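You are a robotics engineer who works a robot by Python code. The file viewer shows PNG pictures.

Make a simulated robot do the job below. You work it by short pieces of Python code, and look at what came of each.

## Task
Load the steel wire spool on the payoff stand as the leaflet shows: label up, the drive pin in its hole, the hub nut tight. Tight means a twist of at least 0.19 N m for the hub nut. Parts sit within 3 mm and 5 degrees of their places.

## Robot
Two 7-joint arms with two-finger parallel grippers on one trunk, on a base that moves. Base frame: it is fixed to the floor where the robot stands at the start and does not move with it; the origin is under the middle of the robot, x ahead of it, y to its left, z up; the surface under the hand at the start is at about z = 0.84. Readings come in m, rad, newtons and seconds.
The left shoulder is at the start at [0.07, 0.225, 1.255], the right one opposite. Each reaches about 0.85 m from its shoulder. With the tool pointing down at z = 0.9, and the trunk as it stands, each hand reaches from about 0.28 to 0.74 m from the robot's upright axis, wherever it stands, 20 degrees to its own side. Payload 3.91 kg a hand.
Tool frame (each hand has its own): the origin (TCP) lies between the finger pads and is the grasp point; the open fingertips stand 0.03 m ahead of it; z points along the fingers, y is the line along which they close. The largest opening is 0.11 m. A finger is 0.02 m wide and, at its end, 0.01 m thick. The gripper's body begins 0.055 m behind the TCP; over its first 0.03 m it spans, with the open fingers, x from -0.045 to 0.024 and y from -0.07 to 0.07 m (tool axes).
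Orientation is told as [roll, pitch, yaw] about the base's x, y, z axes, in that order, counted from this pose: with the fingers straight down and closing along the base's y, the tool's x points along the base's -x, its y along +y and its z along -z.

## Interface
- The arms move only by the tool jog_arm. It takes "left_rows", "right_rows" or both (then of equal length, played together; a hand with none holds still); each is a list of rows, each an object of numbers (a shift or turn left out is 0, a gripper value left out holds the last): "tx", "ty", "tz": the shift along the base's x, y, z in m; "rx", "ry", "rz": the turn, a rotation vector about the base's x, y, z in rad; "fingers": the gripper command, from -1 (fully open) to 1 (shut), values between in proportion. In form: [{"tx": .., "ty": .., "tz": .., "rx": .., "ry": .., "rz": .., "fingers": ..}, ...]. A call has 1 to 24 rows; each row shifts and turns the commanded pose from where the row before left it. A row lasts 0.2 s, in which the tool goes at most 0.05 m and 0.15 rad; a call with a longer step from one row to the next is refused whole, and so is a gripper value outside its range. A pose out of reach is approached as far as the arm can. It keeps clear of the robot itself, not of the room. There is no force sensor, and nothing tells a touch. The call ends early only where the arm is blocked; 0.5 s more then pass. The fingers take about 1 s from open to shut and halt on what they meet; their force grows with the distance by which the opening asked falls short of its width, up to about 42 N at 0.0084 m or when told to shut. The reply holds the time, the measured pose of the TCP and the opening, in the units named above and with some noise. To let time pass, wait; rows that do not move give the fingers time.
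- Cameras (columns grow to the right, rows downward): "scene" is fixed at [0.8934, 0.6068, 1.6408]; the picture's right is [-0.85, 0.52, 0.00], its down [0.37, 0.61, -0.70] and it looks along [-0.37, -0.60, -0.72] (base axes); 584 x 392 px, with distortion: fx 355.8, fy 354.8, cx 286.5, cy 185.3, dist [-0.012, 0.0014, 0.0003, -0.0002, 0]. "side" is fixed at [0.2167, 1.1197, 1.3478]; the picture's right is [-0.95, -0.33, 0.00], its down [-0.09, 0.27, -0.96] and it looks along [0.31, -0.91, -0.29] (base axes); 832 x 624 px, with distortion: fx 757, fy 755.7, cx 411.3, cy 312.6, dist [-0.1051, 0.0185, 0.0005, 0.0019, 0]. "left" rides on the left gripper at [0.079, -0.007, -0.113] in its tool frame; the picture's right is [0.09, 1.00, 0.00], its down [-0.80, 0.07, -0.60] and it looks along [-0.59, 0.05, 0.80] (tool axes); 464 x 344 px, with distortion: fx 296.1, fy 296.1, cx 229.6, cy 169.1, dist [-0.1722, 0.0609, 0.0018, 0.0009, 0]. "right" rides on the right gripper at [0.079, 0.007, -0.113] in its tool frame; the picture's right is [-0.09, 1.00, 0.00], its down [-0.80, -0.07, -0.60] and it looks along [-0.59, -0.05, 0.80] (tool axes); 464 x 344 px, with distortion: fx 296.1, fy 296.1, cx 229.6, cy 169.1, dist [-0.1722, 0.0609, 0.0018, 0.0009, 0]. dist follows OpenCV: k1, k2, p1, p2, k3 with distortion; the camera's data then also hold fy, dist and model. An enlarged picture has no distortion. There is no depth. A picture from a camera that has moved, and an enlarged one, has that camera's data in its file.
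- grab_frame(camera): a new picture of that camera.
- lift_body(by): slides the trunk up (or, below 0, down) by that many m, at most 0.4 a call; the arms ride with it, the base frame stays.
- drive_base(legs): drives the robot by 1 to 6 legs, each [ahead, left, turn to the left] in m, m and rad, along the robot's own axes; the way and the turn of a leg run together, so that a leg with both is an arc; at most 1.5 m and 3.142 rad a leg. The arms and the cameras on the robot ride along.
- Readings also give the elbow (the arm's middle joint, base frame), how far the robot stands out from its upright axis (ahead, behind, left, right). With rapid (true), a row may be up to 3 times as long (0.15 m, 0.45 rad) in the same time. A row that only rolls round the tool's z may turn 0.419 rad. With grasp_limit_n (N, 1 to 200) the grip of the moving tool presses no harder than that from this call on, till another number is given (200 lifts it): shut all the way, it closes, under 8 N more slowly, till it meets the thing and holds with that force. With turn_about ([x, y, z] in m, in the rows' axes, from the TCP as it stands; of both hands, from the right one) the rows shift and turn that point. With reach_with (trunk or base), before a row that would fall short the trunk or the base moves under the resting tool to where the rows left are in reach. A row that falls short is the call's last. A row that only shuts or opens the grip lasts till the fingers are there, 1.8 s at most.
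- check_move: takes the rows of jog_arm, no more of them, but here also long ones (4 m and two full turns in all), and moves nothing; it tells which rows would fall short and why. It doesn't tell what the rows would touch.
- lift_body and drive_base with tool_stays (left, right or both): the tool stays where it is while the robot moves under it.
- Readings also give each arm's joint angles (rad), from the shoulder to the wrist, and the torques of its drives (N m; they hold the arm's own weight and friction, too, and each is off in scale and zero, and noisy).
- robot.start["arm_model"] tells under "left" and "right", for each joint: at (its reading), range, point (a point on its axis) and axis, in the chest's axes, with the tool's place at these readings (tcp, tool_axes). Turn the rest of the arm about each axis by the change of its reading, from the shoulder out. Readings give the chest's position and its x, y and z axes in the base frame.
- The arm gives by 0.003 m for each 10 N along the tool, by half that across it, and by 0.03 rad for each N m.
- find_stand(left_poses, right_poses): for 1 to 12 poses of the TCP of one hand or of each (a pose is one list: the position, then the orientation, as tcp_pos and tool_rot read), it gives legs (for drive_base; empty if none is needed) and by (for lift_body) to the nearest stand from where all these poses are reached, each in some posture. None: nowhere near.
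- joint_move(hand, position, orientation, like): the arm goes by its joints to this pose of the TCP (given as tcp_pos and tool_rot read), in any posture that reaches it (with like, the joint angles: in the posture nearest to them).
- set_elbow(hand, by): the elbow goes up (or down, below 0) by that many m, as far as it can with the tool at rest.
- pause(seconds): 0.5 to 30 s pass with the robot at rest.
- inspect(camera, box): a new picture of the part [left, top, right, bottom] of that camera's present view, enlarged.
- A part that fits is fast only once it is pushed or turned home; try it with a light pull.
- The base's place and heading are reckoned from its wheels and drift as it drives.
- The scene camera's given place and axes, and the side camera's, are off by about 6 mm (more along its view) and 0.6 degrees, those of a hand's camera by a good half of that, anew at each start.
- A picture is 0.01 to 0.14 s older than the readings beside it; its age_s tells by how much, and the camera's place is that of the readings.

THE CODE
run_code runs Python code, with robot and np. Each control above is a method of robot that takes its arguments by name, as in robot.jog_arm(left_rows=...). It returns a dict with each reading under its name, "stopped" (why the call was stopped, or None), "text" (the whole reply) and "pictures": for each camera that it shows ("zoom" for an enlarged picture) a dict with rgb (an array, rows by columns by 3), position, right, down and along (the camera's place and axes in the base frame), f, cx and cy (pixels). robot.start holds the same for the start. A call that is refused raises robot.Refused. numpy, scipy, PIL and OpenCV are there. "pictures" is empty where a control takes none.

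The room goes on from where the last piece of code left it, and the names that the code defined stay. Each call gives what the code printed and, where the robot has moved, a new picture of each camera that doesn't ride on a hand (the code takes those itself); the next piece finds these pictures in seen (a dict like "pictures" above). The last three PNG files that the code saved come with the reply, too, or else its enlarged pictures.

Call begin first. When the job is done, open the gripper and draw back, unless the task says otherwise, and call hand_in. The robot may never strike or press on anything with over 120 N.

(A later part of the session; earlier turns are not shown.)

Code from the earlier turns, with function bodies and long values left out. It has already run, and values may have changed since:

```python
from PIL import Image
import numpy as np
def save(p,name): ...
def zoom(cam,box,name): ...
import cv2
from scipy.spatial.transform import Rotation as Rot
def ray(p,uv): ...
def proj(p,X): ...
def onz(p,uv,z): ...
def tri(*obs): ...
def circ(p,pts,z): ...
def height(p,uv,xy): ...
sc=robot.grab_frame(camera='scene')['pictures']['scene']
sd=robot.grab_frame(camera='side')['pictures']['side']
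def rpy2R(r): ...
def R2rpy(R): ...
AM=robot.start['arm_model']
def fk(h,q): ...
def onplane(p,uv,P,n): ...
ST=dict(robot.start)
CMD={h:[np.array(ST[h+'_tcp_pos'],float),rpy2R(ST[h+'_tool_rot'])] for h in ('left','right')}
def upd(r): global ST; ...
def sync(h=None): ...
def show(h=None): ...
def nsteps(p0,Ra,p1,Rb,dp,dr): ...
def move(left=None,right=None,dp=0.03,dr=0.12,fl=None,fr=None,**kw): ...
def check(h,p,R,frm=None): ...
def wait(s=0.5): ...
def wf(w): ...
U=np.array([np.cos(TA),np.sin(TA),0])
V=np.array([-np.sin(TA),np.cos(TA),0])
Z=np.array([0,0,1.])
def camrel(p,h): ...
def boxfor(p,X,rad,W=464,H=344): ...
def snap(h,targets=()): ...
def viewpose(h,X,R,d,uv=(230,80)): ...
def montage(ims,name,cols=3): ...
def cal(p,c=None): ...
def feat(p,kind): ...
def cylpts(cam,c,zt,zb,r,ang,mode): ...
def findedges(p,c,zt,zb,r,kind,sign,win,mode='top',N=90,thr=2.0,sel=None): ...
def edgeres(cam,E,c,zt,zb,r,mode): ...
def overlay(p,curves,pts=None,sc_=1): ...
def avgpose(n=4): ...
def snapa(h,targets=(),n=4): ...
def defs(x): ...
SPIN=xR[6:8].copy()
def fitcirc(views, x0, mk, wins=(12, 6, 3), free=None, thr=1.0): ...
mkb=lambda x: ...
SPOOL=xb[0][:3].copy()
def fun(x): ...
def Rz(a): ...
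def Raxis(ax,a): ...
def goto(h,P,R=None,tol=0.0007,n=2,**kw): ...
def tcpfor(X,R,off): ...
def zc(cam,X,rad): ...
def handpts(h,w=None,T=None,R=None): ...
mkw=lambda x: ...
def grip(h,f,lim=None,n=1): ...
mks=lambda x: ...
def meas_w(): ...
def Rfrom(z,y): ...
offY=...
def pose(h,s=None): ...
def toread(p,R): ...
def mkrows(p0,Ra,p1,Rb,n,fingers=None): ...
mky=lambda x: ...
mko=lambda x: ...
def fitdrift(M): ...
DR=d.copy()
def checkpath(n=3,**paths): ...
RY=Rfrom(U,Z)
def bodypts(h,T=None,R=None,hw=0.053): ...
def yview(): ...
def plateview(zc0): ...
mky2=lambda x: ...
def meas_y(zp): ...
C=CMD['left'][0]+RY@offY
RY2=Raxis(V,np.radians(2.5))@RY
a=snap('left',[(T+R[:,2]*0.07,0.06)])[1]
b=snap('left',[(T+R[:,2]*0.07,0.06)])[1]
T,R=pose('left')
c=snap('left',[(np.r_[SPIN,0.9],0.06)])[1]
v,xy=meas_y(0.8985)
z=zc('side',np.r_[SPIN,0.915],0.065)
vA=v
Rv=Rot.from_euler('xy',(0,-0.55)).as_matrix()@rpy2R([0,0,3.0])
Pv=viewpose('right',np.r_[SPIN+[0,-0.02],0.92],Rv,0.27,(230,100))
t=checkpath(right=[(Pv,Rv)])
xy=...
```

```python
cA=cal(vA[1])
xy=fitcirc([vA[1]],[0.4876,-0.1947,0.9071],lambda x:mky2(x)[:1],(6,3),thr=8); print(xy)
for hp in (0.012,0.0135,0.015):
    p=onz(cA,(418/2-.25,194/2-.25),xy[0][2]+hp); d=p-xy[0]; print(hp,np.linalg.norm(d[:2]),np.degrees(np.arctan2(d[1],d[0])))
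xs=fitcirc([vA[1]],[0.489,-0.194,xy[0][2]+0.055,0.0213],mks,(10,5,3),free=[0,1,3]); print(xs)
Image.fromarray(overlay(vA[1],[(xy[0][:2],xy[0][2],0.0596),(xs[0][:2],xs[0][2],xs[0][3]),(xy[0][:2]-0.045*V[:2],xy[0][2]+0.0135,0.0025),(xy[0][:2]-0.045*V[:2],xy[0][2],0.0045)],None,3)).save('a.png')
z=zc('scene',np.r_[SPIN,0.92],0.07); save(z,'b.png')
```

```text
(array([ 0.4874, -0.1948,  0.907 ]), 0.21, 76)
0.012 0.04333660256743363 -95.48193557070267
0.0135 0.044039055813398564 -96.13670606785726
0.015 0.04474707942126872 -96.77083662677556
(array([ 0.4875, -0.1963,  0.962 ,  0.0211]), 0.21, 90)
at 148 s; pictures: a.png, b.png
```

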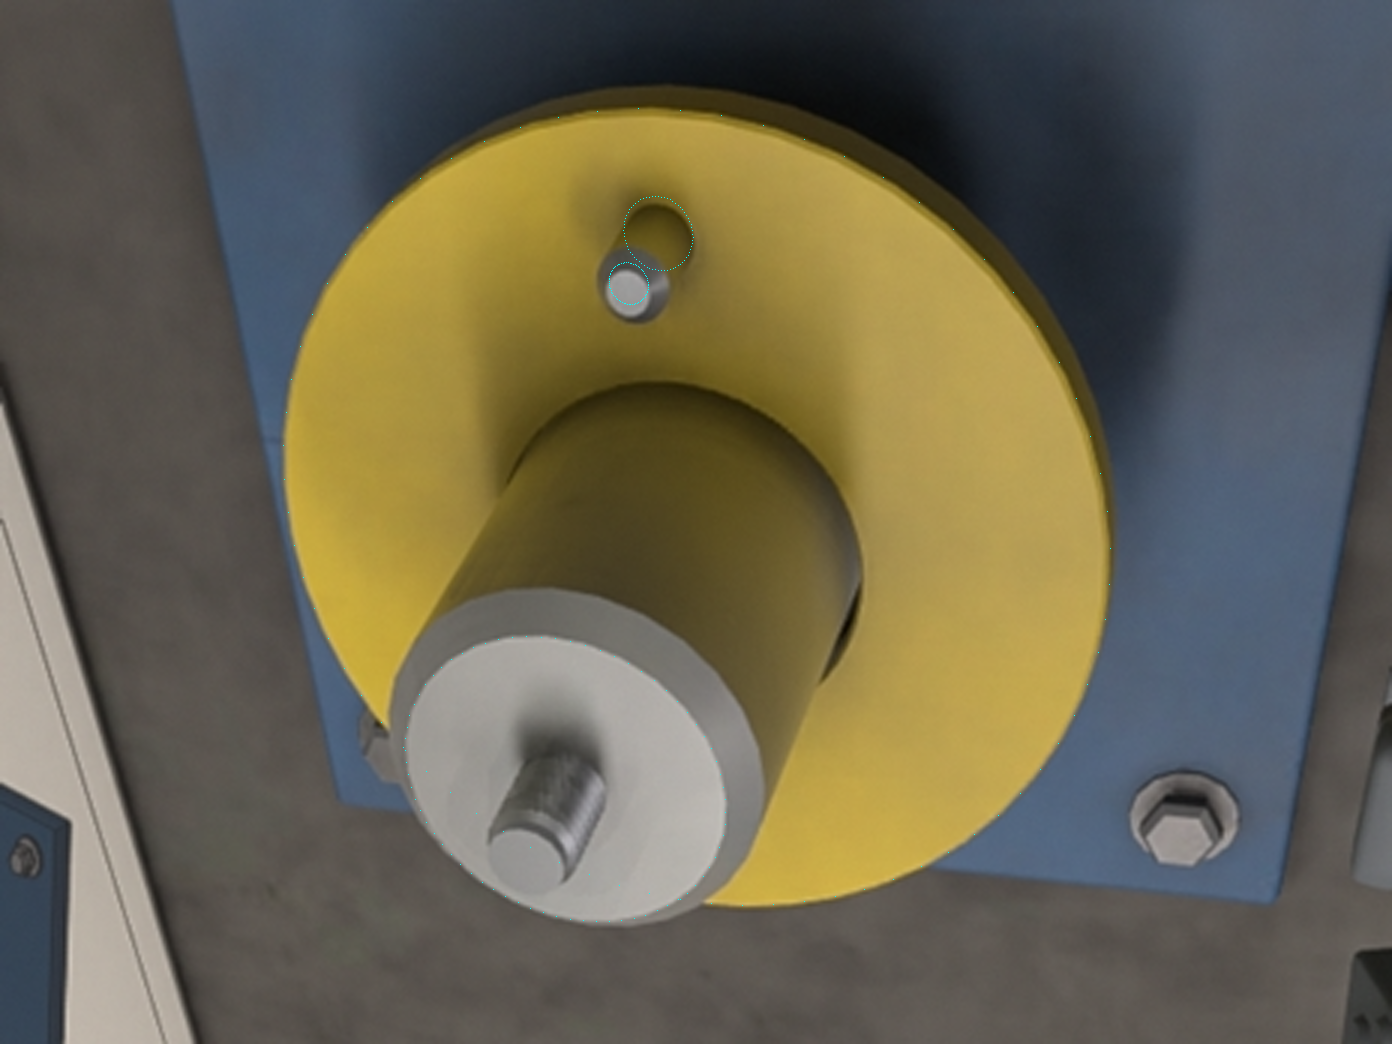

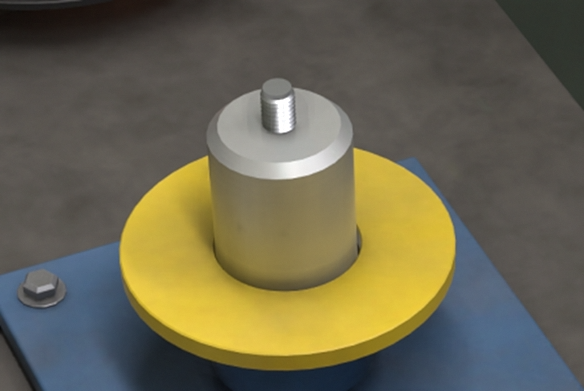

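```python
def boxpts(x,y,z,n=5):
    g=np.array(np.meshgrid(np.linspace(*x,n),np.linspace(*y,n),np.linspace(*z,n))).reshape(3,-1).T; return g
def handmodel(w):
    P={}
    for s,nm in((-1,'f-'),(1,'f+')):
        P[nm]=np.r_[boxpts((-.01,.01),(s*w/2,s*(w/2+.010)),(0.003,.03)),boxpts((-.01,.01),(s*w/2,s*(w/2+.015)),(-.055,.003),7)]
    P['body']=np.r_[boxpts((-.024,.024),(-.057,.057),(-.1,-.055),9),boxpts((-.045,-.024),(-.025,.025),(-.1,-.055))]
    P['cam']=boxpts((.065,.11),(-.028,.028),(-.145,-.1))
    a=np.linspace(0,2*np.pi,16); P['wrist']=np.concatenate([np.c_[.045*np.cos(a),.045*np.sin(a),np.full(16,z)] for z in(-.135,-.19,-.235)])
    return P
ZT,ZB=0.9163,0.8617
def grasp(h,psi,phi,al,camin=True,b0=0.0,C=None,zb=ZB):
    C=SPOOL if C is None else C
    a=V*(1 if h=='left' else -1); psi,phi=np.radians([psi,phi])
    a2=np.cos(phi)*a+np.sin(phi)*Z; n=-np.sin(phi)*a+np.cos(phi)*Z
    d=-np.cos(psi)*a2+np.sin(psi)*U
    side=-np.sin(psi)*a2-np.cos(psi)*U   # inner side
    x=side if camin else -side
    R=np.c_[x,np.cross(d,x),d]
    rim=np.array([C[0],C[1],zb])+a*0.0997
    corner=rim-a2*(0.0997-al)/np.cos(phi)+U*b0
    W=(ZT-ZB+(0.0997-al)*np.tan(phi))/np.cos(phi)
    T=corner-side*0.01-d*0.03+n*W/2
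    return T,R,W,n
for psi in (40,45,50,55):
  for phi in (14,17,20,23):
    for al in (0.084,0.080):
        T,R,W,n=grasp('right',psi,phi,al)
        H={k:T+p@R.T for k,p in handmodel(W).items()}
        lo=min(H['f-'][:,2].min(),H['f+'][:,2].min())
        rb=np.linalg.norm(H['body'][:,:2]-SPOOL[:2],axis=1).min()
        print(psi,phi,al,'W',round(W,4),'finger',round(lo-0.84,4),'body',round(H['body'][:,2].min()-0.84,4),'body-spool',round(rb-0.1,3),'wall',round((H['wrist']@V).min()+0.80,3),'cam',round(H['cam'][:,2].min()-0.84,3))
```

```text
40 14 0.084 W 0.0603 finger 0.0081 body 0.0053 body-spool 0.034 wall 0.035 cam 0.028
40 14 0.08 W 0.0613 finger 0.0071 body 0.0048 body-spool 0.031 wall 0.039 cam 0.028
40 17 0.084 W 0.0621 finger 0.0073 body 0.0085 body-spool 0.03 wall 0.039 cam 0.03
40 17 0.08 W 0.0634 finger 0.0061 body 0.0079 body-spool 0.026 wall 0.044 cam 0.03
40 20 0.084 W 0.0642 finger 0.0066 body 0.0118 body-spool 0.025 wall 0.044 cam 0.032
40 20 0.08 W 0.0657 finger 0.0051 body 0.011 body-spool 0.021 wall 0.048 cam 0.031
40 23 0.084 W 0.0666 finger 0.0058 body 0.0151 body-spool 0.02 wall 0.049 cam 0.034
40 23 0.08 W 0.0684 finger 0.0041 body 0.0143 body-spool 0.016 wall 0.053 cam 0.033
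45 14 0.084 W 0.0603 finger 0.0078 body 0.0039 body-spool 0.032 wall 0.047 cam 0.025
45 14 0.08 W 0.0613 finger 0.0069 body 0.0034 body-spool 0.028 wall 0.051 cam 0.025
45 17 0.084 W 0.0621 finger 0.0073 body 0.0068 body-spool 0.027 wall 0.051 cam 0.026
45 17 0.08 W 0.0634 finger 0.0061 body 0.0062 body-spool 0.024 wall 0.055 cam 0.025
45 20 0.084 W 0.0642 finger 0.0066 body 0.0098 body-spool 0.023 wall 0.056 cam 0.027
45 20 0.08 W 0.0657 finger 0.0051 body 0.009 body-spool 0.019 wall 0.06 cam 0.026
45 23 0.084 W 0.0666 finger 0.0058 body 0.0128 body-spool 0.018 wall 0.061 cam 0.028
45 23 0.08 W 0.0684 finger 0.0041 body 0.012 body-spool 0.014 wall 0.065 cam 0.027
50 14 0.084 W 0.0603 finger 0.0074 body 0.0024 body-spool 0.029 wall 0.06 cam 0.022
50 14 0.08 W 0.0613 finger 0.0064 body 0.0019 body-spool 0.026 wall 0.064 cam 0.021
50 17 0.084 W 0.0621 finger 0.0073 body 0.0049 body-spool 0.025 wall 0.065 cam 0.022
50 17 0.08 W 0.0634 finger 0.0061 body 0.0043 body-spool 0.021 wall 0.069 cam 0.021
50 20 0.084 W 0.0642 finger 0.0066 body 0.0076 body-spool 0.02 wall 0.069 cam 0.022
50 20 0.08 W 0.0657 finger 0.0051 body 0.0069 body-spool 0.017 wall 0.073 cam 0.021
50 23 0.084 W 0.0666 finger 0.0058 body 0.0104 body-spool 0.016 wall 0.074 cam 0.023
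50 23 0.08 W 0.0684 finger 0.0041 body 0.0095 body-spool 0.013 wall 0.078 cam 0.022
55 14 0.084 W 0.0603 finger 0.007 body 0.0008 body-spool 0.026 wall 0.075 cam 0.018
55 14 0.08 W 0.0613 finger 0.006 body 0.0003 body-spool 0.023 wall 0.079 cam 0.018
55 17 0.084 W 0.0621 finger 0.0071 body 0.003 body-spool 0.022 wall 0.079 cam 0.018
55 17 0.08 W 0.0634 finger 0.0059 body 0.0024 body-spool 0.019 wall 0.083 cam 0.017
55 20 0.084 W 0.0642 finger 0.0066 body 0.0053 body-spool 0.018 wall 0.084 cam 0.017
55 20 0.08 W 0.0657 finger 0.0051 body 0.0046 body-spool 0.015 wall 0.088 cam 0.017
55 23 0.084 W 0.0666 finger 0.0058 body 0.0078 body-spool 0.014 wall 0.088 cam 0.017
55 23 0.08 W 0.0684 finger 0.0041 body 0.0069 body-spool 0.011 wall 0.093 cam 0.016
at 148 s; pictures: none, as the robot has not moved
```

```python
def chest():
    Q=Rz(DR[2]); return Q@np.array(ST['chest position'])+[DR[0],DR[1],0], Q@np.array(ST['chest axes']).T
print(ST['chest axes'],ST['robot x, y, heading'])
def chest():
    x,y,th=ST['robot x, y, heading']; Q=Rz(DR[2])
    return Q@np.array(ST['chest position'])+[DR[0],DR[1],0], Q@np.array(ST['chest axes']).T
for h in ('left','right'):
    cp,cR=chest(); p,R,pts,_=fk(h,ST[h+'_joint angles']); print(cp+cR@p-pose(h)[0], cp+cR@pts[3]-ST[h+'_elbow'])
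def ik(h,P,R,q0,cp,cR,it=60):
    lo,hi=np.array(AM[h]['range']).T; q=np.clip(np.array(q0,float),lo,hi)
    Pc=cR.T@(P-cp); Rc=cR.T@R
    for i in range(it):
        p,Rm,pts,axs=fk(h,q); e=np.r_[Pc-p,0.3*Rot.from_matrix(Rc@Rm.T).as_rotvec()]
        if np.linalg.norm(e)<1e-4: break
        J=np.r_[np.cross(axs,p-pts).T,0.3*axs.T]
        dq=J.T@np.linalg.solve(J@J.T+1e-4*np.eye(6),e)
        sat=((q<=lo)&(dq<0))|((q>=hi)&(dq>0))
        if sat.any():
            J[:,sat]=0; dq=J.T@np.linalg.solve(J@J.T+1e-4*np.eye(6),e)
        q=np.clip(q+dq*min(1,0.4/np.abs(dq).max()),lo,hi)
    return q,np.linalg.norm(e),cp+pts@cR.T,min((q-lo).min(),(hi-q).min())
PSI,PHI,AL=47,20,0.082
rng=np.random.default_rng(0)
cp,cR=chest()
shift=np.r_[SPIN-SPOOL[:2],0]
for h in ('left','right'):
  for camin in (True,False):
    T,R,W,n=grasp(h,PSI,PHI,AL,camin)
    lo,hi=np.array(AM[h]['range']).T; sols=[]
    for k in range(40):
        q,e,pts,m=ik(h,T,R,rng.uniform(lo,hi),cp,cR)
        if e<1e-3: sols.append((m,q,pts))
    sols.sort(key=lambda s:-s[0]); print(h,'camin',camin,len(sols))
    for m,q,pts in sols[:5]:
        ms=[];qq=q
        for dT in (Z*0.07,Z*0.14,Z*0.14+shift/2,Z*0.14+shift,Z*0.04+shift):
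            qq,e,p2,m2=ik(h,T+dT,R,qq,cp,cR); ms.append(round(m2,2) if e<1e-3 else -1)
        print('  ',np.round(q,2),round(m,2),'elbow uvz',np.round([pts[3]@U,pts[3]@V,pts[3][2]],2),'j5',np.round([pts[4]@U,pts[4]@V,pts[4][2]],2),ms)
show()
```

```text
[[1.0, 0.0047, -0.003], [-0.0047, 1.0, -0.0004], [0.003, 0.0004, 1.0]] [-0.0459, -0.2087, 0.006]
[-0.0032  0.0009  0.0015] [-0.0013  0.002  -0.001 ]
[-0.0047  0.0006  0.0018] [-0.003   0.0029  0.0014]
left camin True 8
   [ 0.71  0.19 -1.62  1.44  0.42 -0.36  2.11] 0.59 elbow uvz [0.2  0.08 1.03] j5 [ 0.3  -0.17  0.94] [np.float64(0.64), np.float64(0.66), np.float64(0.49), np.float64(0.49), np.float64(0.69)]
   [ 0.1  -0.06 -0.81  1.46 -0.03 -0.24  1.35] 0.34 elbow uvz [ 0.06 -0.    0.96] j5 [ 0.28 -0.19  0.94] [np.float64(0.34), np.float64(0.3), np.float64(0.51), np.float64(0.54), np.float64(0.66)]
   [-0.   -0.17 -0.66  1.46 -0.14 -0.25  1.17] 0.23 elbow uvz [ 0.04 -0.04  0.96] j5 [ 0.28 -0.19  0.94] [np.float64(0.21), np.float64(0.17), np.float64(0.35), np.float64(0.33), np.float64(0.44)]
   [ 1.37 -0.1  -2.46  1.41  0.64 -0.73  2.99] 0.02 elbow uvz [0.31 0.01 1.18] j5 [ 0.33 -0.16  0.96] [np.float64(0.0), np.float64(0.0), np.float64(0.13), np.float64(0.02), np.float64(0.04)]
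   [-0.15 -0.4  -0.4   1.45 -0.32 -0.3   0.86] 0.0 elbow uvz [ 0.01 -0.1   0.98] j5 [ 0.27 -0.19  0.94] [np.float64(0.0), np.float64(0.0), np.float64(0.08), np.float64(0.1), np.float64(0.22)]
left camin False 18
   [ 0.73  0.19 -1.64  1.44  0.43 -0.36 -1.01] 0.59 elbow uvz [0.21 0.08 1.03] j5 [ 0.3  -0.17  0.94] [np.float64(0.64), np.float64(0.66), np.float64(0.49), np.float64(0.49), np.float64(0.71)]
   [ 0.79  0.18 -1.72  1.43  0.46 -0.39 -0.94] 0.58 elbow uvz [0.22 0.08 1.04] j5 [ 0.3  -0.17  0.94] [np.float64(0.64), np.float64(0.67), np.float64(0.49), np.float64(0.49), np.float64(0.71)]
   [ 0.54  0.17 -1.4   1.45  0.32 -0.3  -1.23] 0.57 elbow uvz [0.17 0.07 1.  ] j5 [ 0.29 -0.18  0.94] [np.float64(0.61), np.float64(0.61), np.float64(0.49), np.float64(0.49), np.float64(0.71)]
   [ 0.46  0.15 -1.29  1.45  0.26 -0.28 -1.32] 0.55 elbow uvz [0.15 0.06 0.99] j5 [ 0.29 -0.18  0.94] [np.float64(0.58), np.float64(0.58), np.float64(0.49), np.float64(0.5), np.float64(0.71)]
   [ 0.33  0.1  -1.13  1.46  0.17 -0.25 -1.47] 0.5 elbow uvz [0.12 0.05 0.97] j5 [ 0.29 -0.18  0.94] [np.float64(0.52), np.float64(0.51), np.float64(0.5), np.float64(0.5), np.float64(0.71)]
right camin True 13
   [-0.44  0.72  0.39  1.56 -0.77  0.49  1.73] 0.7 elbow uvz [ 0.01 -0.64  1.05] j5 [ 0.29 -0.7   0.99] [np.float64(0.64), np.float64(0.58), np.float64(0.35), np.float64(0.35), np.float64(0.57)]
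   [-0.08  1.45 -0.89  1.59  0.6   0.54  2.57] 0.44 elbow uvz [ 0.11 -0.72  1.2 ] j5 [ 0.27 -0.69  0.97] [np.float64(0.3), np.float64(0.15), np.float64(0.33), np.float64(0.34), np.float64(0.56)]
   [-0.28  0.51  0.58  1.49 -1.13  0.3   1.52] 0.34 elbow uvz [ 0.03 -0.59  1.  ] j5 [ 0.29 -0.71  0.98] [np.float64(0.29), np.float64(0.23), np.float64(0.38), np.float64(0.36), np.float64(0.46)]
   [-0.27  0.5   0.59  1.49 -1.15  0.29  1.51] 0.32 elbow uvz [ 0.03 -0.58  1.  ] j5 [ 0.29 -0.71  0.98] [np.float64(0.26), np.float64(0.21), np.float64(0.38), np.float64(0.36), np.float64(0.44)]
   [ 1.02  1.44 -2.14  1.56  0.82  0.47  2.7 ] 0.31 elbow uvz [ 0.14 -0.71  1.22] j5 [ 0.27 -0.69  0.96] [np.float64(0.41), np.float64(0.42), np.float64(0.33), np.float64(0.34), np.float64(0.54)]
right camin False 22
   [-0.21  1.43 -0.73  1.59  0.57  0.55 -0.6 ] 0.9 elbow uvz [ 0.1  -0.72  1.2 ] j5 [ 0.27 -0.69  0.97] [np.float64(0.71), np.float64(0.54), np.float64(0.34), np.float64(0.34), np.float64(0.56)]
   [ 0.33  1.46 -1.36  1.58  0.69  0.52 -0.52] 0.78 elbow uvz [ 0.12 -0.72  1.21] j5 [ 0.27 -0.69  0.96] [np.float64(0.74), np.float64(0.59), np.float64(0.33), np.float64(0.34), np.float64(0.56)]
   [ 0.72  1.46 -1.79  1.57  0.75  0.49 -0.48] 0.71 elbow uvz [ 0.13 -0.71  1.21] j5 [ 0.27 -0.69  0.96] [np.float64(0.73), np.float64(0.58), np.float64(0.33), np.float64(0.34), np.float64(0.58)]
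   [-0.5   0.81  0.32  1.59 -0.62  0.54 -1.32] 0.65 elbow uvz [ 0.01 -0.65  1.07] j5 [ 0.28 -0.7   0.99] [np.float64(0.55), np.float64(0.5), np.float64(0.34), np.float64(0.34), np.float64(0.56)]
   [-0.39  0.65  0.45  1.54 -0.89  0.44 -1.49] 0.57 elbow uvz [ 0.02 -0.62  1.03] j5 [ 0.29 -0.71  0.98] [np.float64(0.52), np.float64(0.46), np.float64(0.36), np.float64(0.35), np.float64(0.57)]
left p [ 0.3549 -0.0761  0.9542] rpy [ 1.526 -0.003 -1.679] w 0.0219 err mm [-0.8  0.1 -0.7] rot [-0.003  0.001  0.002]
   q [ 0.007  0.803 -1.314  2.145  1.232 -0.157 -1.311] tq [ 4.78  2.46  3.54  7.66  0.45  0.97 -0.04] el [0.0258, 0.2217, 1.0336]
right p [ 0.4339 -0.2494  1.1006] rpy [-0.334 -0.226  1.534] w 0.11 err mm [-1.1 -1.6  1.2] rot [ 0.001  0.001 -0.001]
   q [-1.159  2.56   1.415  1.984 -1.241  0.028  1.517] tq [14.8  -0.06  8.02 -3.46  0.46 -0.25  0.  ] el [0.2639, -0.5791, 1.356]
at 148 s; pictures: none, as the robot has not moved
```

```python
cs,cd=cal(sc),cal(sd)
P,e=tri((cs,(46,25)),(cd,(405,159))); print(P,e,P@V)
for uv in [(520,167),(620,171),(720,177)]:
    p=onz(cd,uv,P[2]); print(p,p@V)
for uv in [(150,17),(240,10)]:
    p=onz(cs,uv,P[2]); print(p,p@V)
for uv in [(520,552),(600,570),(790,610)]:
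    p=onz(cd,uv,0); print('floor',p,p@V)
cp2=cp+[0,0.06,0]
for h,q0 in (('left',[0.6,0.19,-1.5,1.44,0.35,-0.33,1.95]),('right',[-0.44,0.72,0.39,1.56,-0.77,0.49,1.73])):
    T,R,W,n=grasp(h,PSI,PHI,AL,True); qq=q0
    for dT in (-R[:,2]*0.04+Z*0.1,-R[:,2]*0.04,Z*0,Z*0.07,Z*0.14,Z*0.14+shift/2,Z*0.14+shift,Z*0.04+shift):
        qq,e,pts,m2=ik(h,T+dT,R,qq,cp2,cR); print(h,np.round(qq,2),round(e,4),round(m2,2),'el',np.round([pts[3]@U,pts[3]@V,pts[3][2]],2),'j5',np.round([pts[4]@U,pts[4]@V,pts[4][2]],3))
```

```text
[ 0.9424 -0.9137  1.1491] [0.0023, 0.0023] -0.8029580050696233
[ 0.5961 -0.8319  1.1491] -0.7602473382695879
[ 0.3438 -0.8405  1.1491] -0.7969649523442702
[ 0.106  -0.8154  1.1491] -0.7985146960827179
[ 0.6113 -0.7926  1.1491] -0.7195549218409156
[ 0.2993 -0.6884  1.1491] -0.6507644569419077
floor [ 0.5452 -0.8361  0.    ] -0.7700807042436503
floor [ 0.304 -0.82   0.   ] -0.7809762742572861
floor [-0.2163 -0.7884  0.    ] -0.8076267804341648
left [ 0.67  0.14 -1.42  1.69  0.3  -0.62  1.94] 0.0 0.54 el [0.19 0.13 1.02] j5 [ 0.274 -0.147  1.029]
left [ 0.59  0.11 -1.52  1.44  0.42 -0.38  1.95] 0.0 0.51 el [0.18 0.11 1.01] j5 [ 0.264 -0.15   0.943]
left [ 0.62 -0.02 -1.5   1.25  0.37 -0.33  1.99] 0.0 0.38 el [0.19 0.08 1.01] j5 [ 0.292 -0.177  0.938]
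left [ 0.68  0.03 -1.44  1.45  0.3  -0.49  1.99] 0.0 0.43 el [0.2  0.09 1.02] j5 [ 0.299 -0.173  0.998]
left [ 0.74  0.04 -1.35  1.6   0.2  -0.65  2.  ] 0.0 0.44 el [0.21 0.1  1.04] j5 [ 0.306 -0.171  1.06 ]
left [ 0.68  0.52 -1.18  1.93 -0.02 -0.51  2.16] 0.0 0.59 el [0.17 0.23 1.05] j5 [ 0.313 -0.01   1.071]
left [ 0.62  0.96 -1.01  2.02 -0.13 -0.17  2.34] 0.0 0.5 el [0.1  0.33 1.11] j5 [0.308 0.14  1.09 ]
left [ 0.5   0.86 -1.11  1.8   0.03 -0.03  2.17] 0.0 0.71 el [0.09 0.31 1.08] j5 [0.302 0.132 0.996]
right [-0.65  0.86  0.79  1.63 -0.92  0.63  1.9 ] 0.0 0.5 el [-0.01 -0.61  1.1 ] j5 [ 0.254 -0.715  1.098]
right [-0.54  0.88  0.47  1.4  -0.8   0.72  1.73] 0.0 0.61 el [ 0.01 -0.61  1.09] j5 [ 0.261 -0.714  1.006]
right [-0.41  0.87  0.35  1.38 -0.76  0.66  1.74] 0.0 0.71 el [ 0.03 -0.6   1.07] j5 [ 0.288 -0.691  0.994]
right [-0.52  0.88  0.57  1.57 -0.81  0.59  1.88] 0.0001 0.63 el [ 0.01 -0.61  1.09] j5 [ 0.283 -0.692  1.058]
right [-0.57  0.89  0.75  1.7  -0.88  0.54  2.02] 0.0 0.58 el [ 0.   -0.61  1.1 ] j5 [ 0.279 -0.692  1.123]
right [-0.44  0.74  0.47  2.07 -0.72  0.13  2.12] 0.0 0.45 el [ 0.01 -0.58  1.05] j5 [ 0.289 -0.555  1.104]
right [-0.15  0.62 -0.06  2.17 -0.5  -0.29  2.03] 0.0 0.34 el [ 0.06 -0.54  1.01] j5 [ 0.31  -0.414  1.081]
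right [-0.22  0.54 -0.16  1.95 -0.37 -0.11  1.78] 0.0 0.56 el [ 0.04 -0.52  1.  ] j5 [ 0.303 -0.406  0.99 ]
at 148 s; pictures: none, as the robot has not moved
```

```python
sync()
move(right=([0.42,-0.40,1.14],Rot.from_euler('xy',(0.2,-0.35)).as_matrix()@rpy2R([0,0,1.46])))
r=upd(robot.drive_base(legs=[[0,0.06,0.0]])); print(r['text']); sync()
G={h:grasp(h,PSI,PHI,AL,True) for h in ('left','right')}
for h in G: print(h,G[h][0],R2rpy(G[h][1]),G[h][2])
cp,cR=chest()
PR1=G['right'][0]-U*0.06+V*0.08+Z*0.17
q,e,pts,m=ik('right',PR1,G['right'][1],[-0.5,0.8,0.6,1.6,-0.85,0.55,1.85],cp,cR); print(q,e,m,pts[3]); qR1=q
q0=np.array(ST['right_joint angles'])
for t in np.linspace(0,1,9):
    p,R,pts,_=fk('right',q0+(qR1-q0)*t); pw=cp+pts@cR.T; pt=cp+cR@p
    print(round(t,2),'tcp',np.round([pt@U,pt@V,pt[2]],2),'el',np.round([pw[3]@U,pw[3]@V,pw[3][2]],2),'wr',np.round([pw[5]@U,pw[5]@V,pw[5][2]],2))
```

```text
t: 151.0
left_tcp_pos: [0.3551, -0.0172, 0.9548]
left_tool_rot: [1.526, -0.003, -1.681]
left_width: 0.0219
left_joint angles: [0.007, 0.803, -1.314, 2.142, 1.232, -0.155, -1.309]
left_joint torques: [4.54, 2.43, 3.18, 7.97, 0.42, 0.92, -0.12]
left_elbow: [0.024, 0.2819, 1.032]
right_tcp_pos: [0.4194, -0.3392, 1.1392]
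right_tool_rot: [-0.335, -0.226, 1.531]
right_width: 0.11
right_joint angles: [-0.757, 2.122, 1.079, 2.142, -1.185, 0.237, 1.229]
right_joint torques: [11.7, 3.9, 7.02, -4.3, 0.53, -0.2, 0.0]
right_elbow: [0.1475, -0.6197, 1.3765]
trunk travel left (down, up): [-0.752, 0.188]
robot x, y, heading: [-0.0513, -0.1484, 0.002]
stands out: [0.541, 0.265, 0.498, 0.545]
chest position: [-0.047, -0.1464, 1.2566]
chest axes: [[1.0, 0.0036, -0.0026], [-0.0036, 1.0, -0.0006], [0.0026, 0.0006, 1.0]]
left [ 0.4332 -0.4092  0.8953] [-1.3275 -0.2528  0.6775] 0.06495983026392108
right [ 0.4116 -0.602   0.8953] [ 1.3275 -0.2528 -0.9009] 0.06495983026392108
[-0.6871  0.6397  0.9     2.1204 -0.943   0.367   2.1156] 1.3685930252497773e-05 0.39285227754323326 [-0.1183 -0.5617  1.0702]
0.0 tcp [ 0.45 -0.29  1.14] el [ 0.21 -0.6   1.38] wr [ 0.39 -0.33  1.32]
0.12 tcp [ 0.46 -0.32  1.14] el [ 0.18 -0.63  1.34] wr [ 0.39 -0.38  1.31]
0.25 tcp [ 0.46 -0.35  1.14] el [ 0.15 -0.65  1.3 ] wr [ 0.39 -0.43  1.3 ]
0.38 tcp [ 0.46 -0.38  1.13] el [ 0.11 -0.66  1.26] wr [ 0.38 -0.48  1.28]
0.5 tcp [ 0.45 -0.4   1.12] el [ 0.07 -0.66  1.22] wr [ 0.37 -0.52  1.25]
0.62 tcp [ 0.45 -0.43  1.11] el [ 0.04 -0.65  1.18] wr [ 0.35 -0.55  1.22]
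0.75 tcp [ 0.44 -0.45  1.1 ] el [ 0.   -0.64  1.14] wr [ 0.33 -0.57  1.19]
0.88 tcp [ 0.43 -0.46  1.08] el [-0.03 -0.61  1.1 ] wr [ 0.3  -0.59  1.15]
1.0 tcp [ 0.42 -0.47  1.07] el [-0.05 -0.57  1.07] wr [ 0.28 -0.59  1.11]
at 151 s; pictures: scene, side
```

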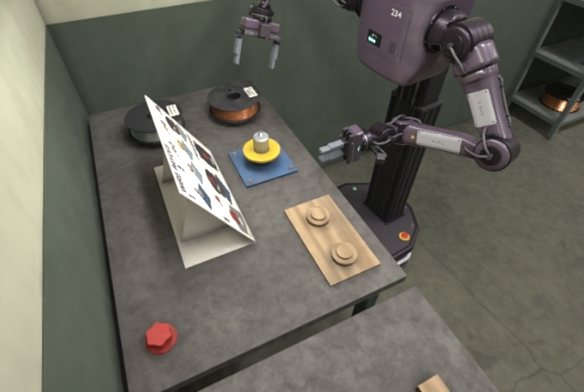

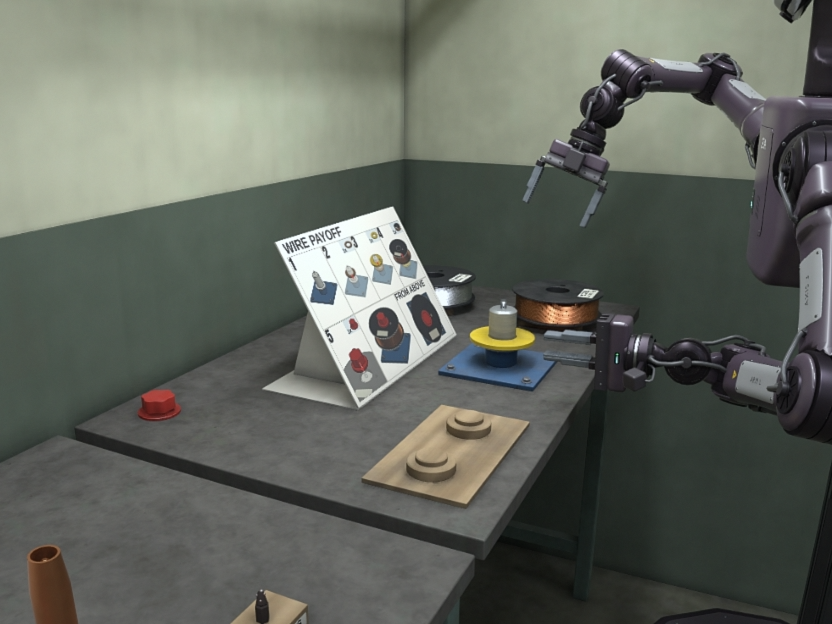

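```python
M=[];ims=[]
v=snapa('right',[(np.r_[SPIN,0.957],0.045)],1); x=fitcirc([v[1]],[*SPIN,0.9575,0.0213],mks,(20,10,4),free=[0,1]); print('spin',x); M.append((x[0][:2],SPIN)); ims.append(overlay(v[1],[(x[0][:2],x[0][2],0.0213)]))
Rv=Rot.from_euler('xy',(0.0,-0.25)).as_matrix()@rpy2R([0,0,1.46]); Pv=viewpose('right',SPOOL,Rv,0.30,(230,100))
t=checkpath(right=[(Pv,Rv)]); print(Pv,t)
if 'every row' in t:
    move(right=(Pv,Rv)); show('right')
    v=snapa('right',[(SPOOL,0.06)],1); x=fitcirc([v[1]],[*SPOOL[:2],0.9163,0.027],mkb,(25,10,4),free=[0,1]); print('bore',x); M.append((x[0][:2],SPOOL[:2])); ims.append(overlay(v[1],[(x[0][:2],x[0][2],0.027)]))
d=fitdrift(M); montage(ims,'a.png')
```

```text
spin (array([ 0.4906, -0.1932,  0.9575,  0.0213]), 0.67, 90)
[ 0.3888 -0.5446  1.0736] every row is in reach
right p [ 0.3882 -0.5444  1.0747] rpy [-0.251 -0.031  1.471] w 0.11 err mm [-0.6  0.3  1.1] rot [ 0.003 -0.003  0.006]
   q [-0.152  1.894  0.211  2.028 -1.246  0.173  0.693] tq [ 8.68 11.46  7.71 -2.96  0.37 -0.1   0.01] el [0.0548, -0.6551, 1.3493]
bore (array([ 0.4354, -0.5074,  0.9163,  0.027 ]), 0.25, 90)
[ 0.001  -0.0002  0.0022] [-0.1 -0.7  0.1  0.7  0.1]
at 155 s; pictures: scene, side, a.png
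```

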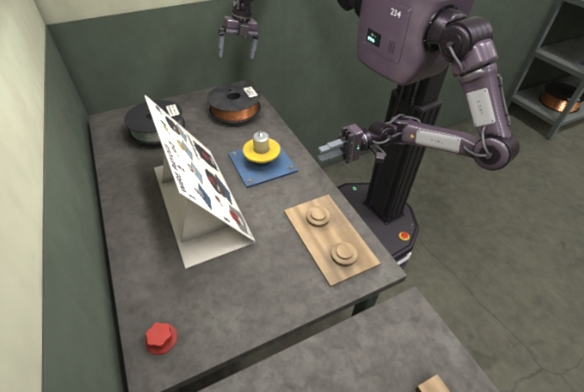

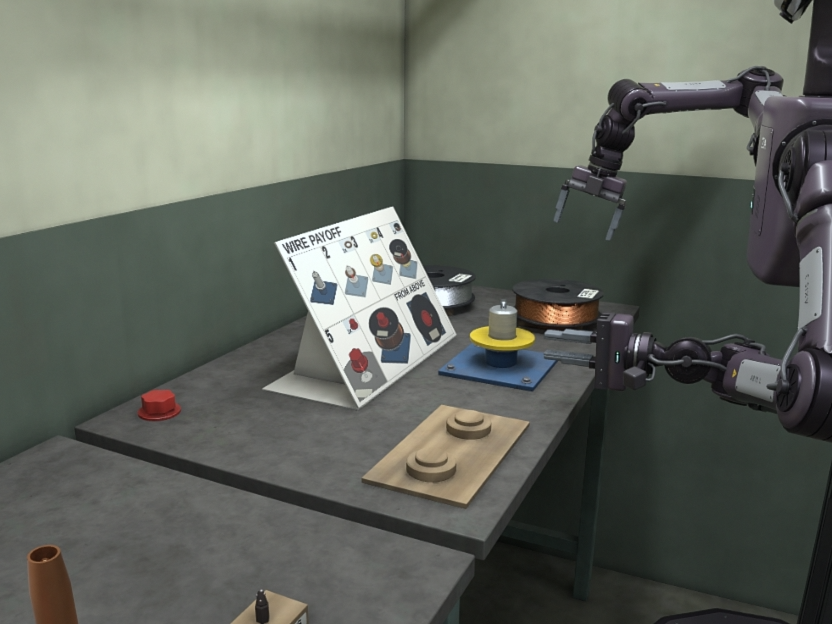

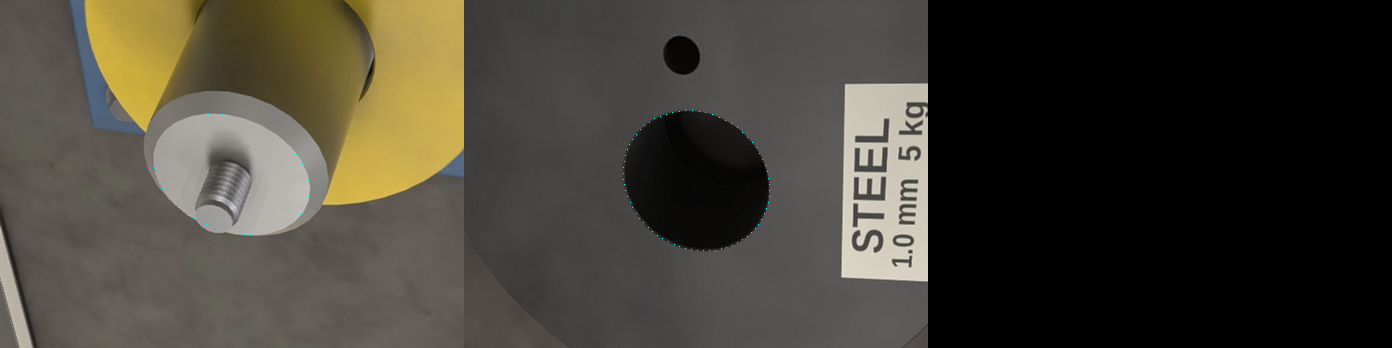

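```python
def compose(d):
    global DR
    DR=np.r_[Rz(d[2])[:2,:2]@DR[:2]+d[:2],DR[2]+d[2]]
compose(d*np.array([1,1,1])); print(DR); sync()
cp,cR=chest(); q0=np.array(ST['right_joint angles'])
for t in np.linspace(0,1,6):
    p,R,pts,_=fk('right',q0+(qR1-q0)*t); pw=cp+pts@cR.T; pt=cp+cR@p
    print(round(t,2),'tcp',np.round([pt@U,pt@V,pt[2]],2),'el',np.round([pw[3]@U,pw[3]@V,pw[3][2]],2),'wr',np.round([pw[5]@U,pw[5]@V,pw[5][2]],2))
def jmove(h,P,R,like=None):
    p,Rr=toread(P,R); kw={} if like is None else dict(like=[float(a) for a in like])
    r=upd(robot.joint_move(hand=h,position=[float(a) for a in p],orientation=[float(a) for a in R2rpy(Rr)],**kw)); sync(); return r
r=jmove('right',PR1,G['right'][1],qR1); show('right'); print(ST['stands out'])
PL1=np.array([0.40,-0.12,1.07])
q,e,pts,m=ik('left',PL1,G['left'][1],[0.67,0.5,-1.2,1.9,0.1,-0.5,2.1],cp,cR); print(q,e,m,pts[3]); qL1=q
move(left=(CMD['left'][0]+[0,0,0.11],None))
q0=np.array(ST['left_joint angles'])
for t in np.linspace(0,1,6):
    p,R,pts,_=fk('left',q0+(qL1-q0)*t); pw=cp+pts@cR.T; pt=cp+cR@p
    print(round(t,2),'tcp',np.round([pt@U,pt@V,pt[2]],2),'el',np.round([pw[3]@U,pw[3]@V,pw[3][2]],2),'wr',np.round([pw[5]@U,pw[5]@V,pw[5][2]],2))
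```

```text
[0.001  0.0011 0.0003]
0.0 tcp [ 0.45 -0.5   1.08] el [ 0.13 -0.65  1.35] wr [ 0.4  -0.5   1.26]
0.2 tcp [ 0.45 -0.44  1.05] el [ 0.12 -0.66  1.28] wr [ 0.39 -0.5   1.23]
0.4 tcp [ 0.44 -0.4   1.05] el [ 0.1  -0.66  1.21] wr [ 0.38 -0.51  1.2 ]
0.6 tcp [ 0.44 -0.4   1.06] el [ 0.06 -0.65  1.15] wr [ 0.36 -0.53  1.17]
0.8 tcp [ 0.44 -0.42  1.07] el [ 0.   -0.62  1.1 ] wr [ 0.33 -0.56  1.14]
1.0 tcp [ 0.42 -0.47  1.06] el [-0.05 -0.57  1.07] wr [ 0.28 -0.6   1.11]
right p [ 0.3608 -0.5161  1.0657] rpy [ 1.329 -0.248 -0.904] w 0.11 err mm [0. 0. 0.] rot [0. 0. 0.]
   q [-0.801  0.679  0.92   2.154 -0.829  0.403  2.162] tq [ 0.51  8.26  6.67  5.09  1.36  0.6  -0.02] el [-0.1333, -0.5738, 1.0927]
[0.441, 0.265, 0.497, 0.552]
[ 0.5597  1.0856 -1.0565  2.3383 -0.0311 -0.3731  2.3359] 9.654732258239325e-05 0.17501987609120917 [0.1084 0.3356 1.1301]
0.0 tcp [0.35 0.02 1.04] el [-0.    0.29  1.04] wr [0.16 0.02 1.05]
0.2 tcp [ 0.38 -0.02  1.07] el [0.02 0.3  1.06] wr [0.19 0.02 1.06]
0.4 tcp [ 0.39 -0.05  1.08] el [0.04 0.32 1.07] wr [0.22 0.02 1.07]
0.6 tcp [ 0.4  -0.07  1.09] el [0.05 0.33 1.09] wr [0.24 0.03 1.09]
0.8 tcp [ 0.4  -0.08  1.08] el [0.06 0.34 1.11] wr [0.26 0.03 1.1 ]
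1.0 tcp [ 0.41 -0.07  1.07] el [0.07 0.35 1.13] wr [0.27 0.05 1.11]
at 159 s; pictures: scene, side
```

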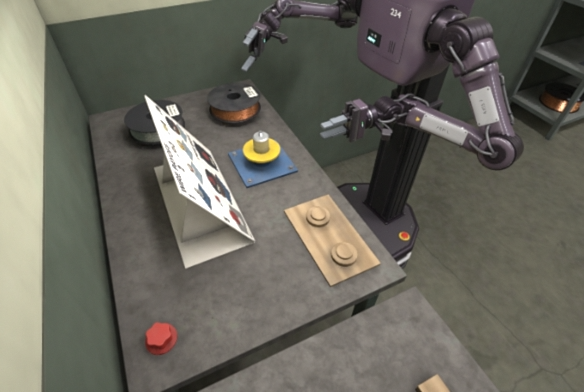

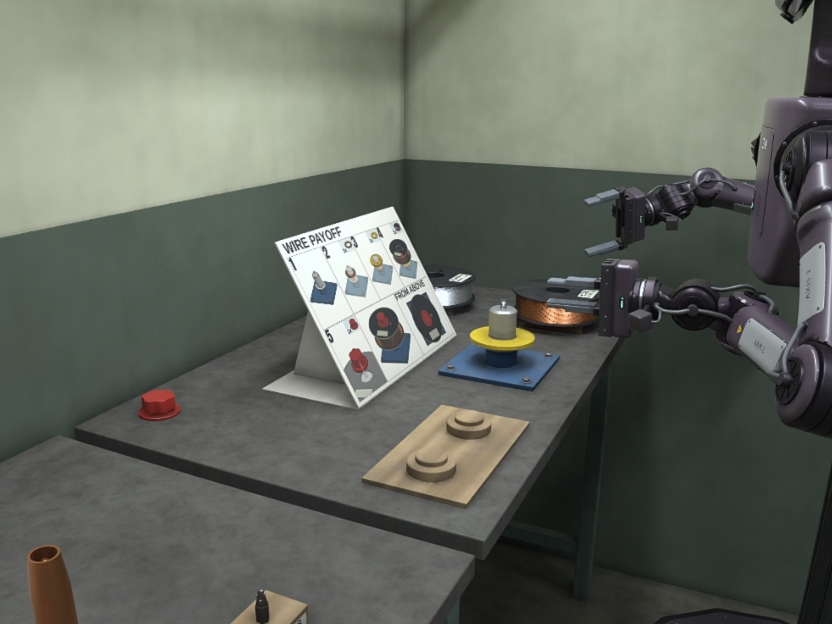

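```python
print(ST['text']); show()
```

```text
t: 159.2
left_tcp_pos: [0.355, -0.019, 1.0403]
left_tool_rot: [1.526, -0.001, -1.681]
left_width: 0.0219
left_joint angles: [0.023, 0.848, -1.26, 2.416, 1.241, -0.29, -1.513]
left_joint torques: [4.06, 3.63, 3.68, 8.3, 0.01, 1.07, 0.01]
left_elbow: [0.031, 0.2912, 1.0418]
left hand out of reach, approached as far as the arm can: row 4 (row 4: the arm would meet the robot's body; short by 0.023 m and 0.0 rad)
right_tcp_pos: [0.36, -0.5174, 1.0657]
right_tool_rot: [1.328, -0.25, -0.902]
right_width: 0.11
right_joint angles: [-0.801, 0.681, 0.92, 2.152, -0.829, 0.403, 2.161]
right_joint torques: [0.85, 7.29, 6.34, 5.38, 1.5, 0.62, 0.01]
right_elbow: [-0.129, -0.5746, 1.0921]
left joints allow a turn about the tool's z of: [1.396, -1.222]
trunk travel left (down, up): [-0.752, 0.188]
robot x, y, heading: [-0.0513, -0.1486, 0.002]
stands out: [0.441, 0.265, 0.508, 0.552]
chest position: [-0.0479, -0.1486, 1.2547]
chest axes: [[1.0, 0.0033, -0.0014], [-0.0033, 1.0, 0.0009], [0.0014, -0.0009, 1.0]]
left p [ 0.356  -0.0178  1.0403] rpy [ 1.526 -0.001 -1.681] w 0.0219 err mm [ -0.3   2.3 -25.7] rot [0. 0. 0.]
   q [ 0.023  0.848 -1.26   2.416  1.241 -0.29  -1.513] tq [4.06 3.63 3.68 8.3  0.01 1.07 0.01] el [0.031, 0.2912, 1.0418]
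right p [ 0.3612 -0.5162  1.0657] rpy [ 1.328 -0.25  -0.902] w 0.11 err mm [ 0.4 -0.1  0. ] rot [-0.002 -0.     0.002]
   q [-0.801  0.681  0.92   2.152 -0.829  0.403  2.161] tq [0.85 7.29 6.34 5.38 1.5  0.62 0.01] el [-0.129, -0.5746, 1.0921]
at 159 s; pictures: none, as the robot has not moved
```

```python
def upd(r):
    global ST
    if 'left_tcp_pos' in r: ST=r
    if not r.get('stopped') and ('out of reach' in r['text'] or 'short by' in r['text']):
        r['stopped']=[l for l in r['text'].split('\n') if 'short' in l or 'out of reach' in l]
    if r.get('stopped'): print('STOPPED:',r['stopped'])
    return r
sync()
move(left=([0.40,-0.03,1.05],None))
r=jmove('left',PL1,G['left'][1],qL1); show('left')
WO=0.071
grip('left',wf(WO)); grip('right',wf(WO)); sync()
def both(d): return {h:(G[h][0]+d,G[h][1]) for h in G}
steps=[-U*0.095+Z*0.12,-U*0.095,Z*0,Z*0.14,Z*0.14+shift,Z*0.041+shift,Z*0.041+shift-U*0.09]
print(checkpath(left=[both(d)['left'] for d in steps],right=[both(d)['right'] for d in steps]))
```

```text
left p [ 0.3993 -0.1195  1.0687] rpy [-1.328 -0.251  0.678] w 0.0219 err mm [0. 0. 0.] rot [0. 0. 0.]
   q [ 0.574  1.1   -1.082  2.351 -0.012 -0.377  2.335] tq [ 8.06  4.46  7.15  5.59  1.71  0.43 -0.05] el [0.1101, 0.3374, 1.1341]
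every row is in reach
at 167 s; pictures: scene, side
```

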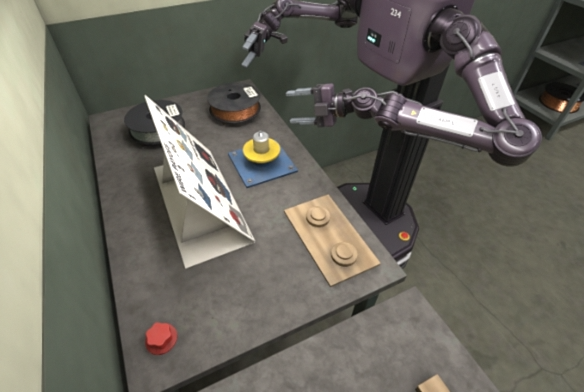

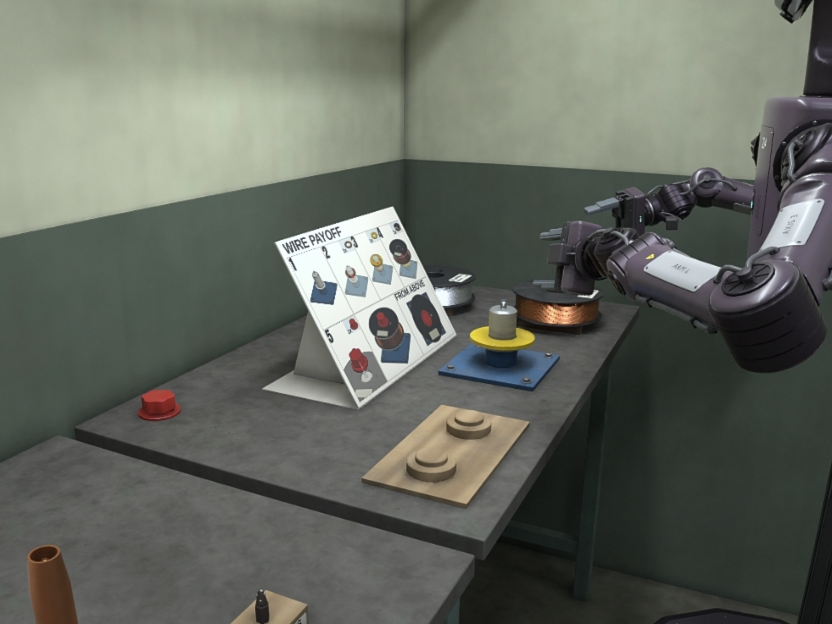

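```python
def clear(h,T=None,R=None,w=None,C=None):
    if T is None: T,R=pose(h)
    w=ST[h+'_width'] if w is None else w; C=SPOOL if C is None else C
    H={k:T+p@R.T for k,p in handmodel(w).items()}
    return {k:(round(float(p[:,2].min()-0.84),4),round(float(np.linalg.norm(p[:,:2]-C[:2],axis=1).min()),4),round(float((p@V).min()),3)) for k,p in H.items()}
for h in G: print(clear(h,G[h][0]-U*0.095,G[h][1],WO))
move(**both(-U*0.095+Z*0.12)); show(); print(ST['stands out'])
move(**both(-U*0.095+Z*0.012),dp=0.02); show(); print(ST['stands out'])
def spview(C=None,zt=ZT,name='a.png',fs=2):
    C=SPOOL if C is None else C; ims=[];vs={}
    wait(0.5)
    for h in ('left','right'):
        v=snap(h); vs[h]=v[0]
        im=overlay(v[0],[(C[:2],zt,0.1),(C[:2],zt-(ZT-ZB),0.1)],proj(cal(v[0]),handpts(h)),fs)[:230*fs]
        ims.append(np.rot90(im,-1 if h=='left' else 1).copy())
    montage(ims,name,2); return vs
vs=spview()
```

```text
{'f-': (0.0791, 0.1067, -0.4), 'f+': (0.003, 0.1259, -0.372), 'body': (0.0085, 0.1862, -0.359), 'cam': (0.0248, 0.2514, -0.379), 'wrist': (0.0431, 0.2677, -0.306)}
{'f-': (0.003, 0.1259, -0.612), 'f+': (0.0791, 0.1067, -0.582), 'body': (0.0085, 0.1862, -0.656), 'cam': (0.0248, 0.2514, -0.61), 'wrist': (0.0431, 0.2677, -0.737)}
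left p [ 0.3398 -0.4004  1.0177] rpy [-1.327 -0.254  0.678] w 0.0704 err mm [ 1.  -1.8  2.4] rot [ 0.001 -0.001  0.001]
   q [ 0.529  0.079 -1.487  1.808  0.525 -0.696  1.679] tq [ 8.36 -7.43  5.06  8.35  0.67  0.95 -0.03] el [0.1758, 0.0814, 0.9977]
right p [ 0.3174 -0.592   1.016 ] rpy [ 1.328 -0.249 -0.899] w 0.0712 err mm [ 0.2 -0.6  0.7] rot [0.003 0.002 0.002]
   q [-0.885  0.663  0.974  1.904 -0.93   0.625  1.923] tq [0.34 7.49 7.26 5.69 1.15 0.66 0.06] el [-0.1465, -0.5695, 1.1063]
[0.417, 0.265, 0.286, 0.617]
left p [ 0.3386 -0.3989  0.9092] rpy [-1.33  -0.253  0.677] w 0.0704 err mm [-0.2 -0.3  1.9] rot [-0.002 -0.002 -0.001]
   q [ 0.445  0.08  -1.567  1.548  0.565 -0.424  1.749] tq [ 8.45 -7.29  4.96  8.3   0.79  0.79 -0.04] el [0.148, 0.0834, 0.9879]
right p [ 0.3163 -0.592   0.9083] rpy [ 1.329 -0.249 -0.903] w 0.0712 err mm [-0.9 -0.6  1. ] rot [ 0.004  0.001 -0.001]
   q [-0.794  0.698  0.668  1.646 -0.838  0.682  1.682] tq [0.21 9.28 7.35 6.19 0.59 0.81 0.04] el [-0.1245, -0.5752, 1.0916]
[0.415, 0.265, 0.287, 0.623]
at 172 s; pictures: scene, side, a.png
```

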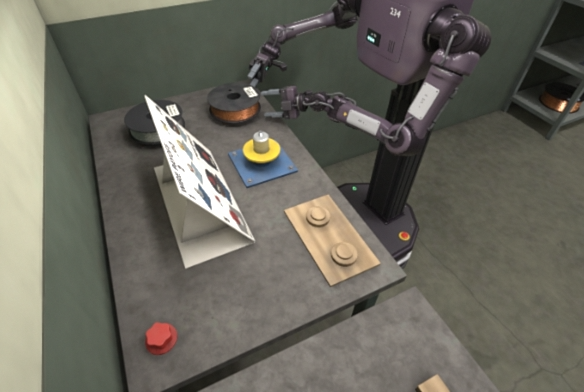

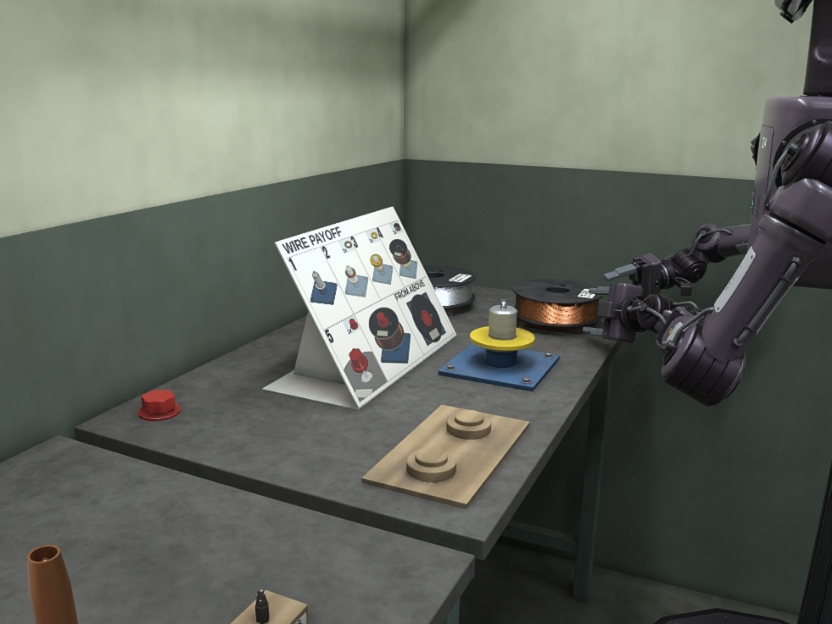

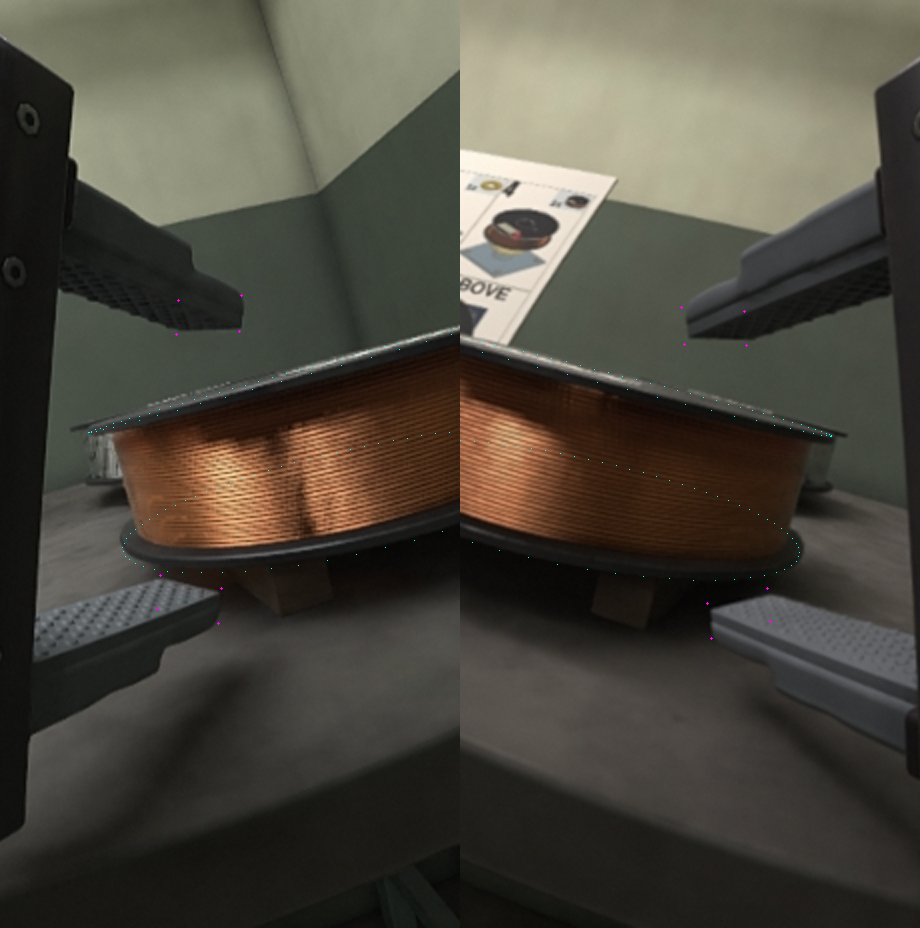

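```python
vs0=vs
move(**both(-U*0.095+Z*0.001),dp=0.004)
move(**both(-U*0.078+Z*0.001),dp=0.005); show()
def spzoom(C=None,zt=ZT,name='b.png'):
    C=SPOOL if C is None else C; ims=[];vs={}
    for h in ('left','right'):
        T,R=pose(h)
        v=snap(h,[(T+R[:,2]*0.03,0.042)])[1]; vs[h]=v
        im=overlay(v,[(C[:2],zt,0.1),(C[:2],zt-(ZT-ZB),0.1)],proj(cal(v),handpts(h)),2)
        im=(255*(im/255.)**0.7).astype(np.uint8)
        ims.append(np.rot90(im,-1 if h=='left' else 1).copy())
    montage(ims,name,2); return vs
wait(0.5); zz=spzoom()
for h in G: print(clear(h))
```

```text
left p [ 0.3557 -0.4019  0.8995] rpy [-1.328 -0.253  0.677] w 0.0704 err mm [ 0.  -1.4  3.2] rot [-0. -0. -0.]
   q [ 0.452  0.065 -1.538  1.484  0.522 -0.384  1.78 ] tq [ 8.76 -7.39  4.65  8.5   0.81  0.89  0.04] el [0.1523, 0.077, 0.9879]
right p [ 0.3345 -0.5933  0.8974] rpy [ 1.328 -0.248 -0.9  ] w 0.0712 err mm [ 0.4 -0.   1.1] rot [0.004 0.003 0.001]
   q [-0.717  0.73   0.597  1.58  -0.822  0.675  1.674] tq [ 0.43  9.67  7.52  6.05  0.62  0.72 -0.04] el [-0.1089, -0.5808, 1.0861]
{'f-': (0.0833, 0.0933, -0.402), 'f+': (0.0077, 0.1126, -0.374), 'body': (0.0129, 0.173, -0.361), 'cam': (0.0291, 0.2355, -0.381), 'wrist': (0.0474, 0.2539, -0.308)}
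{'f-': (0.005, 0.1138, -0.612), 'f+': (0.0814, 0.0942, -0.582), 'body': (0.0107, 0.174, -0.656), 'cam': (0.0273, 0.2359, -0.61), 'wrist': (0.0452, 0.2548, -0.737)}
at 175 s; pictures: scene, side, b.png
```

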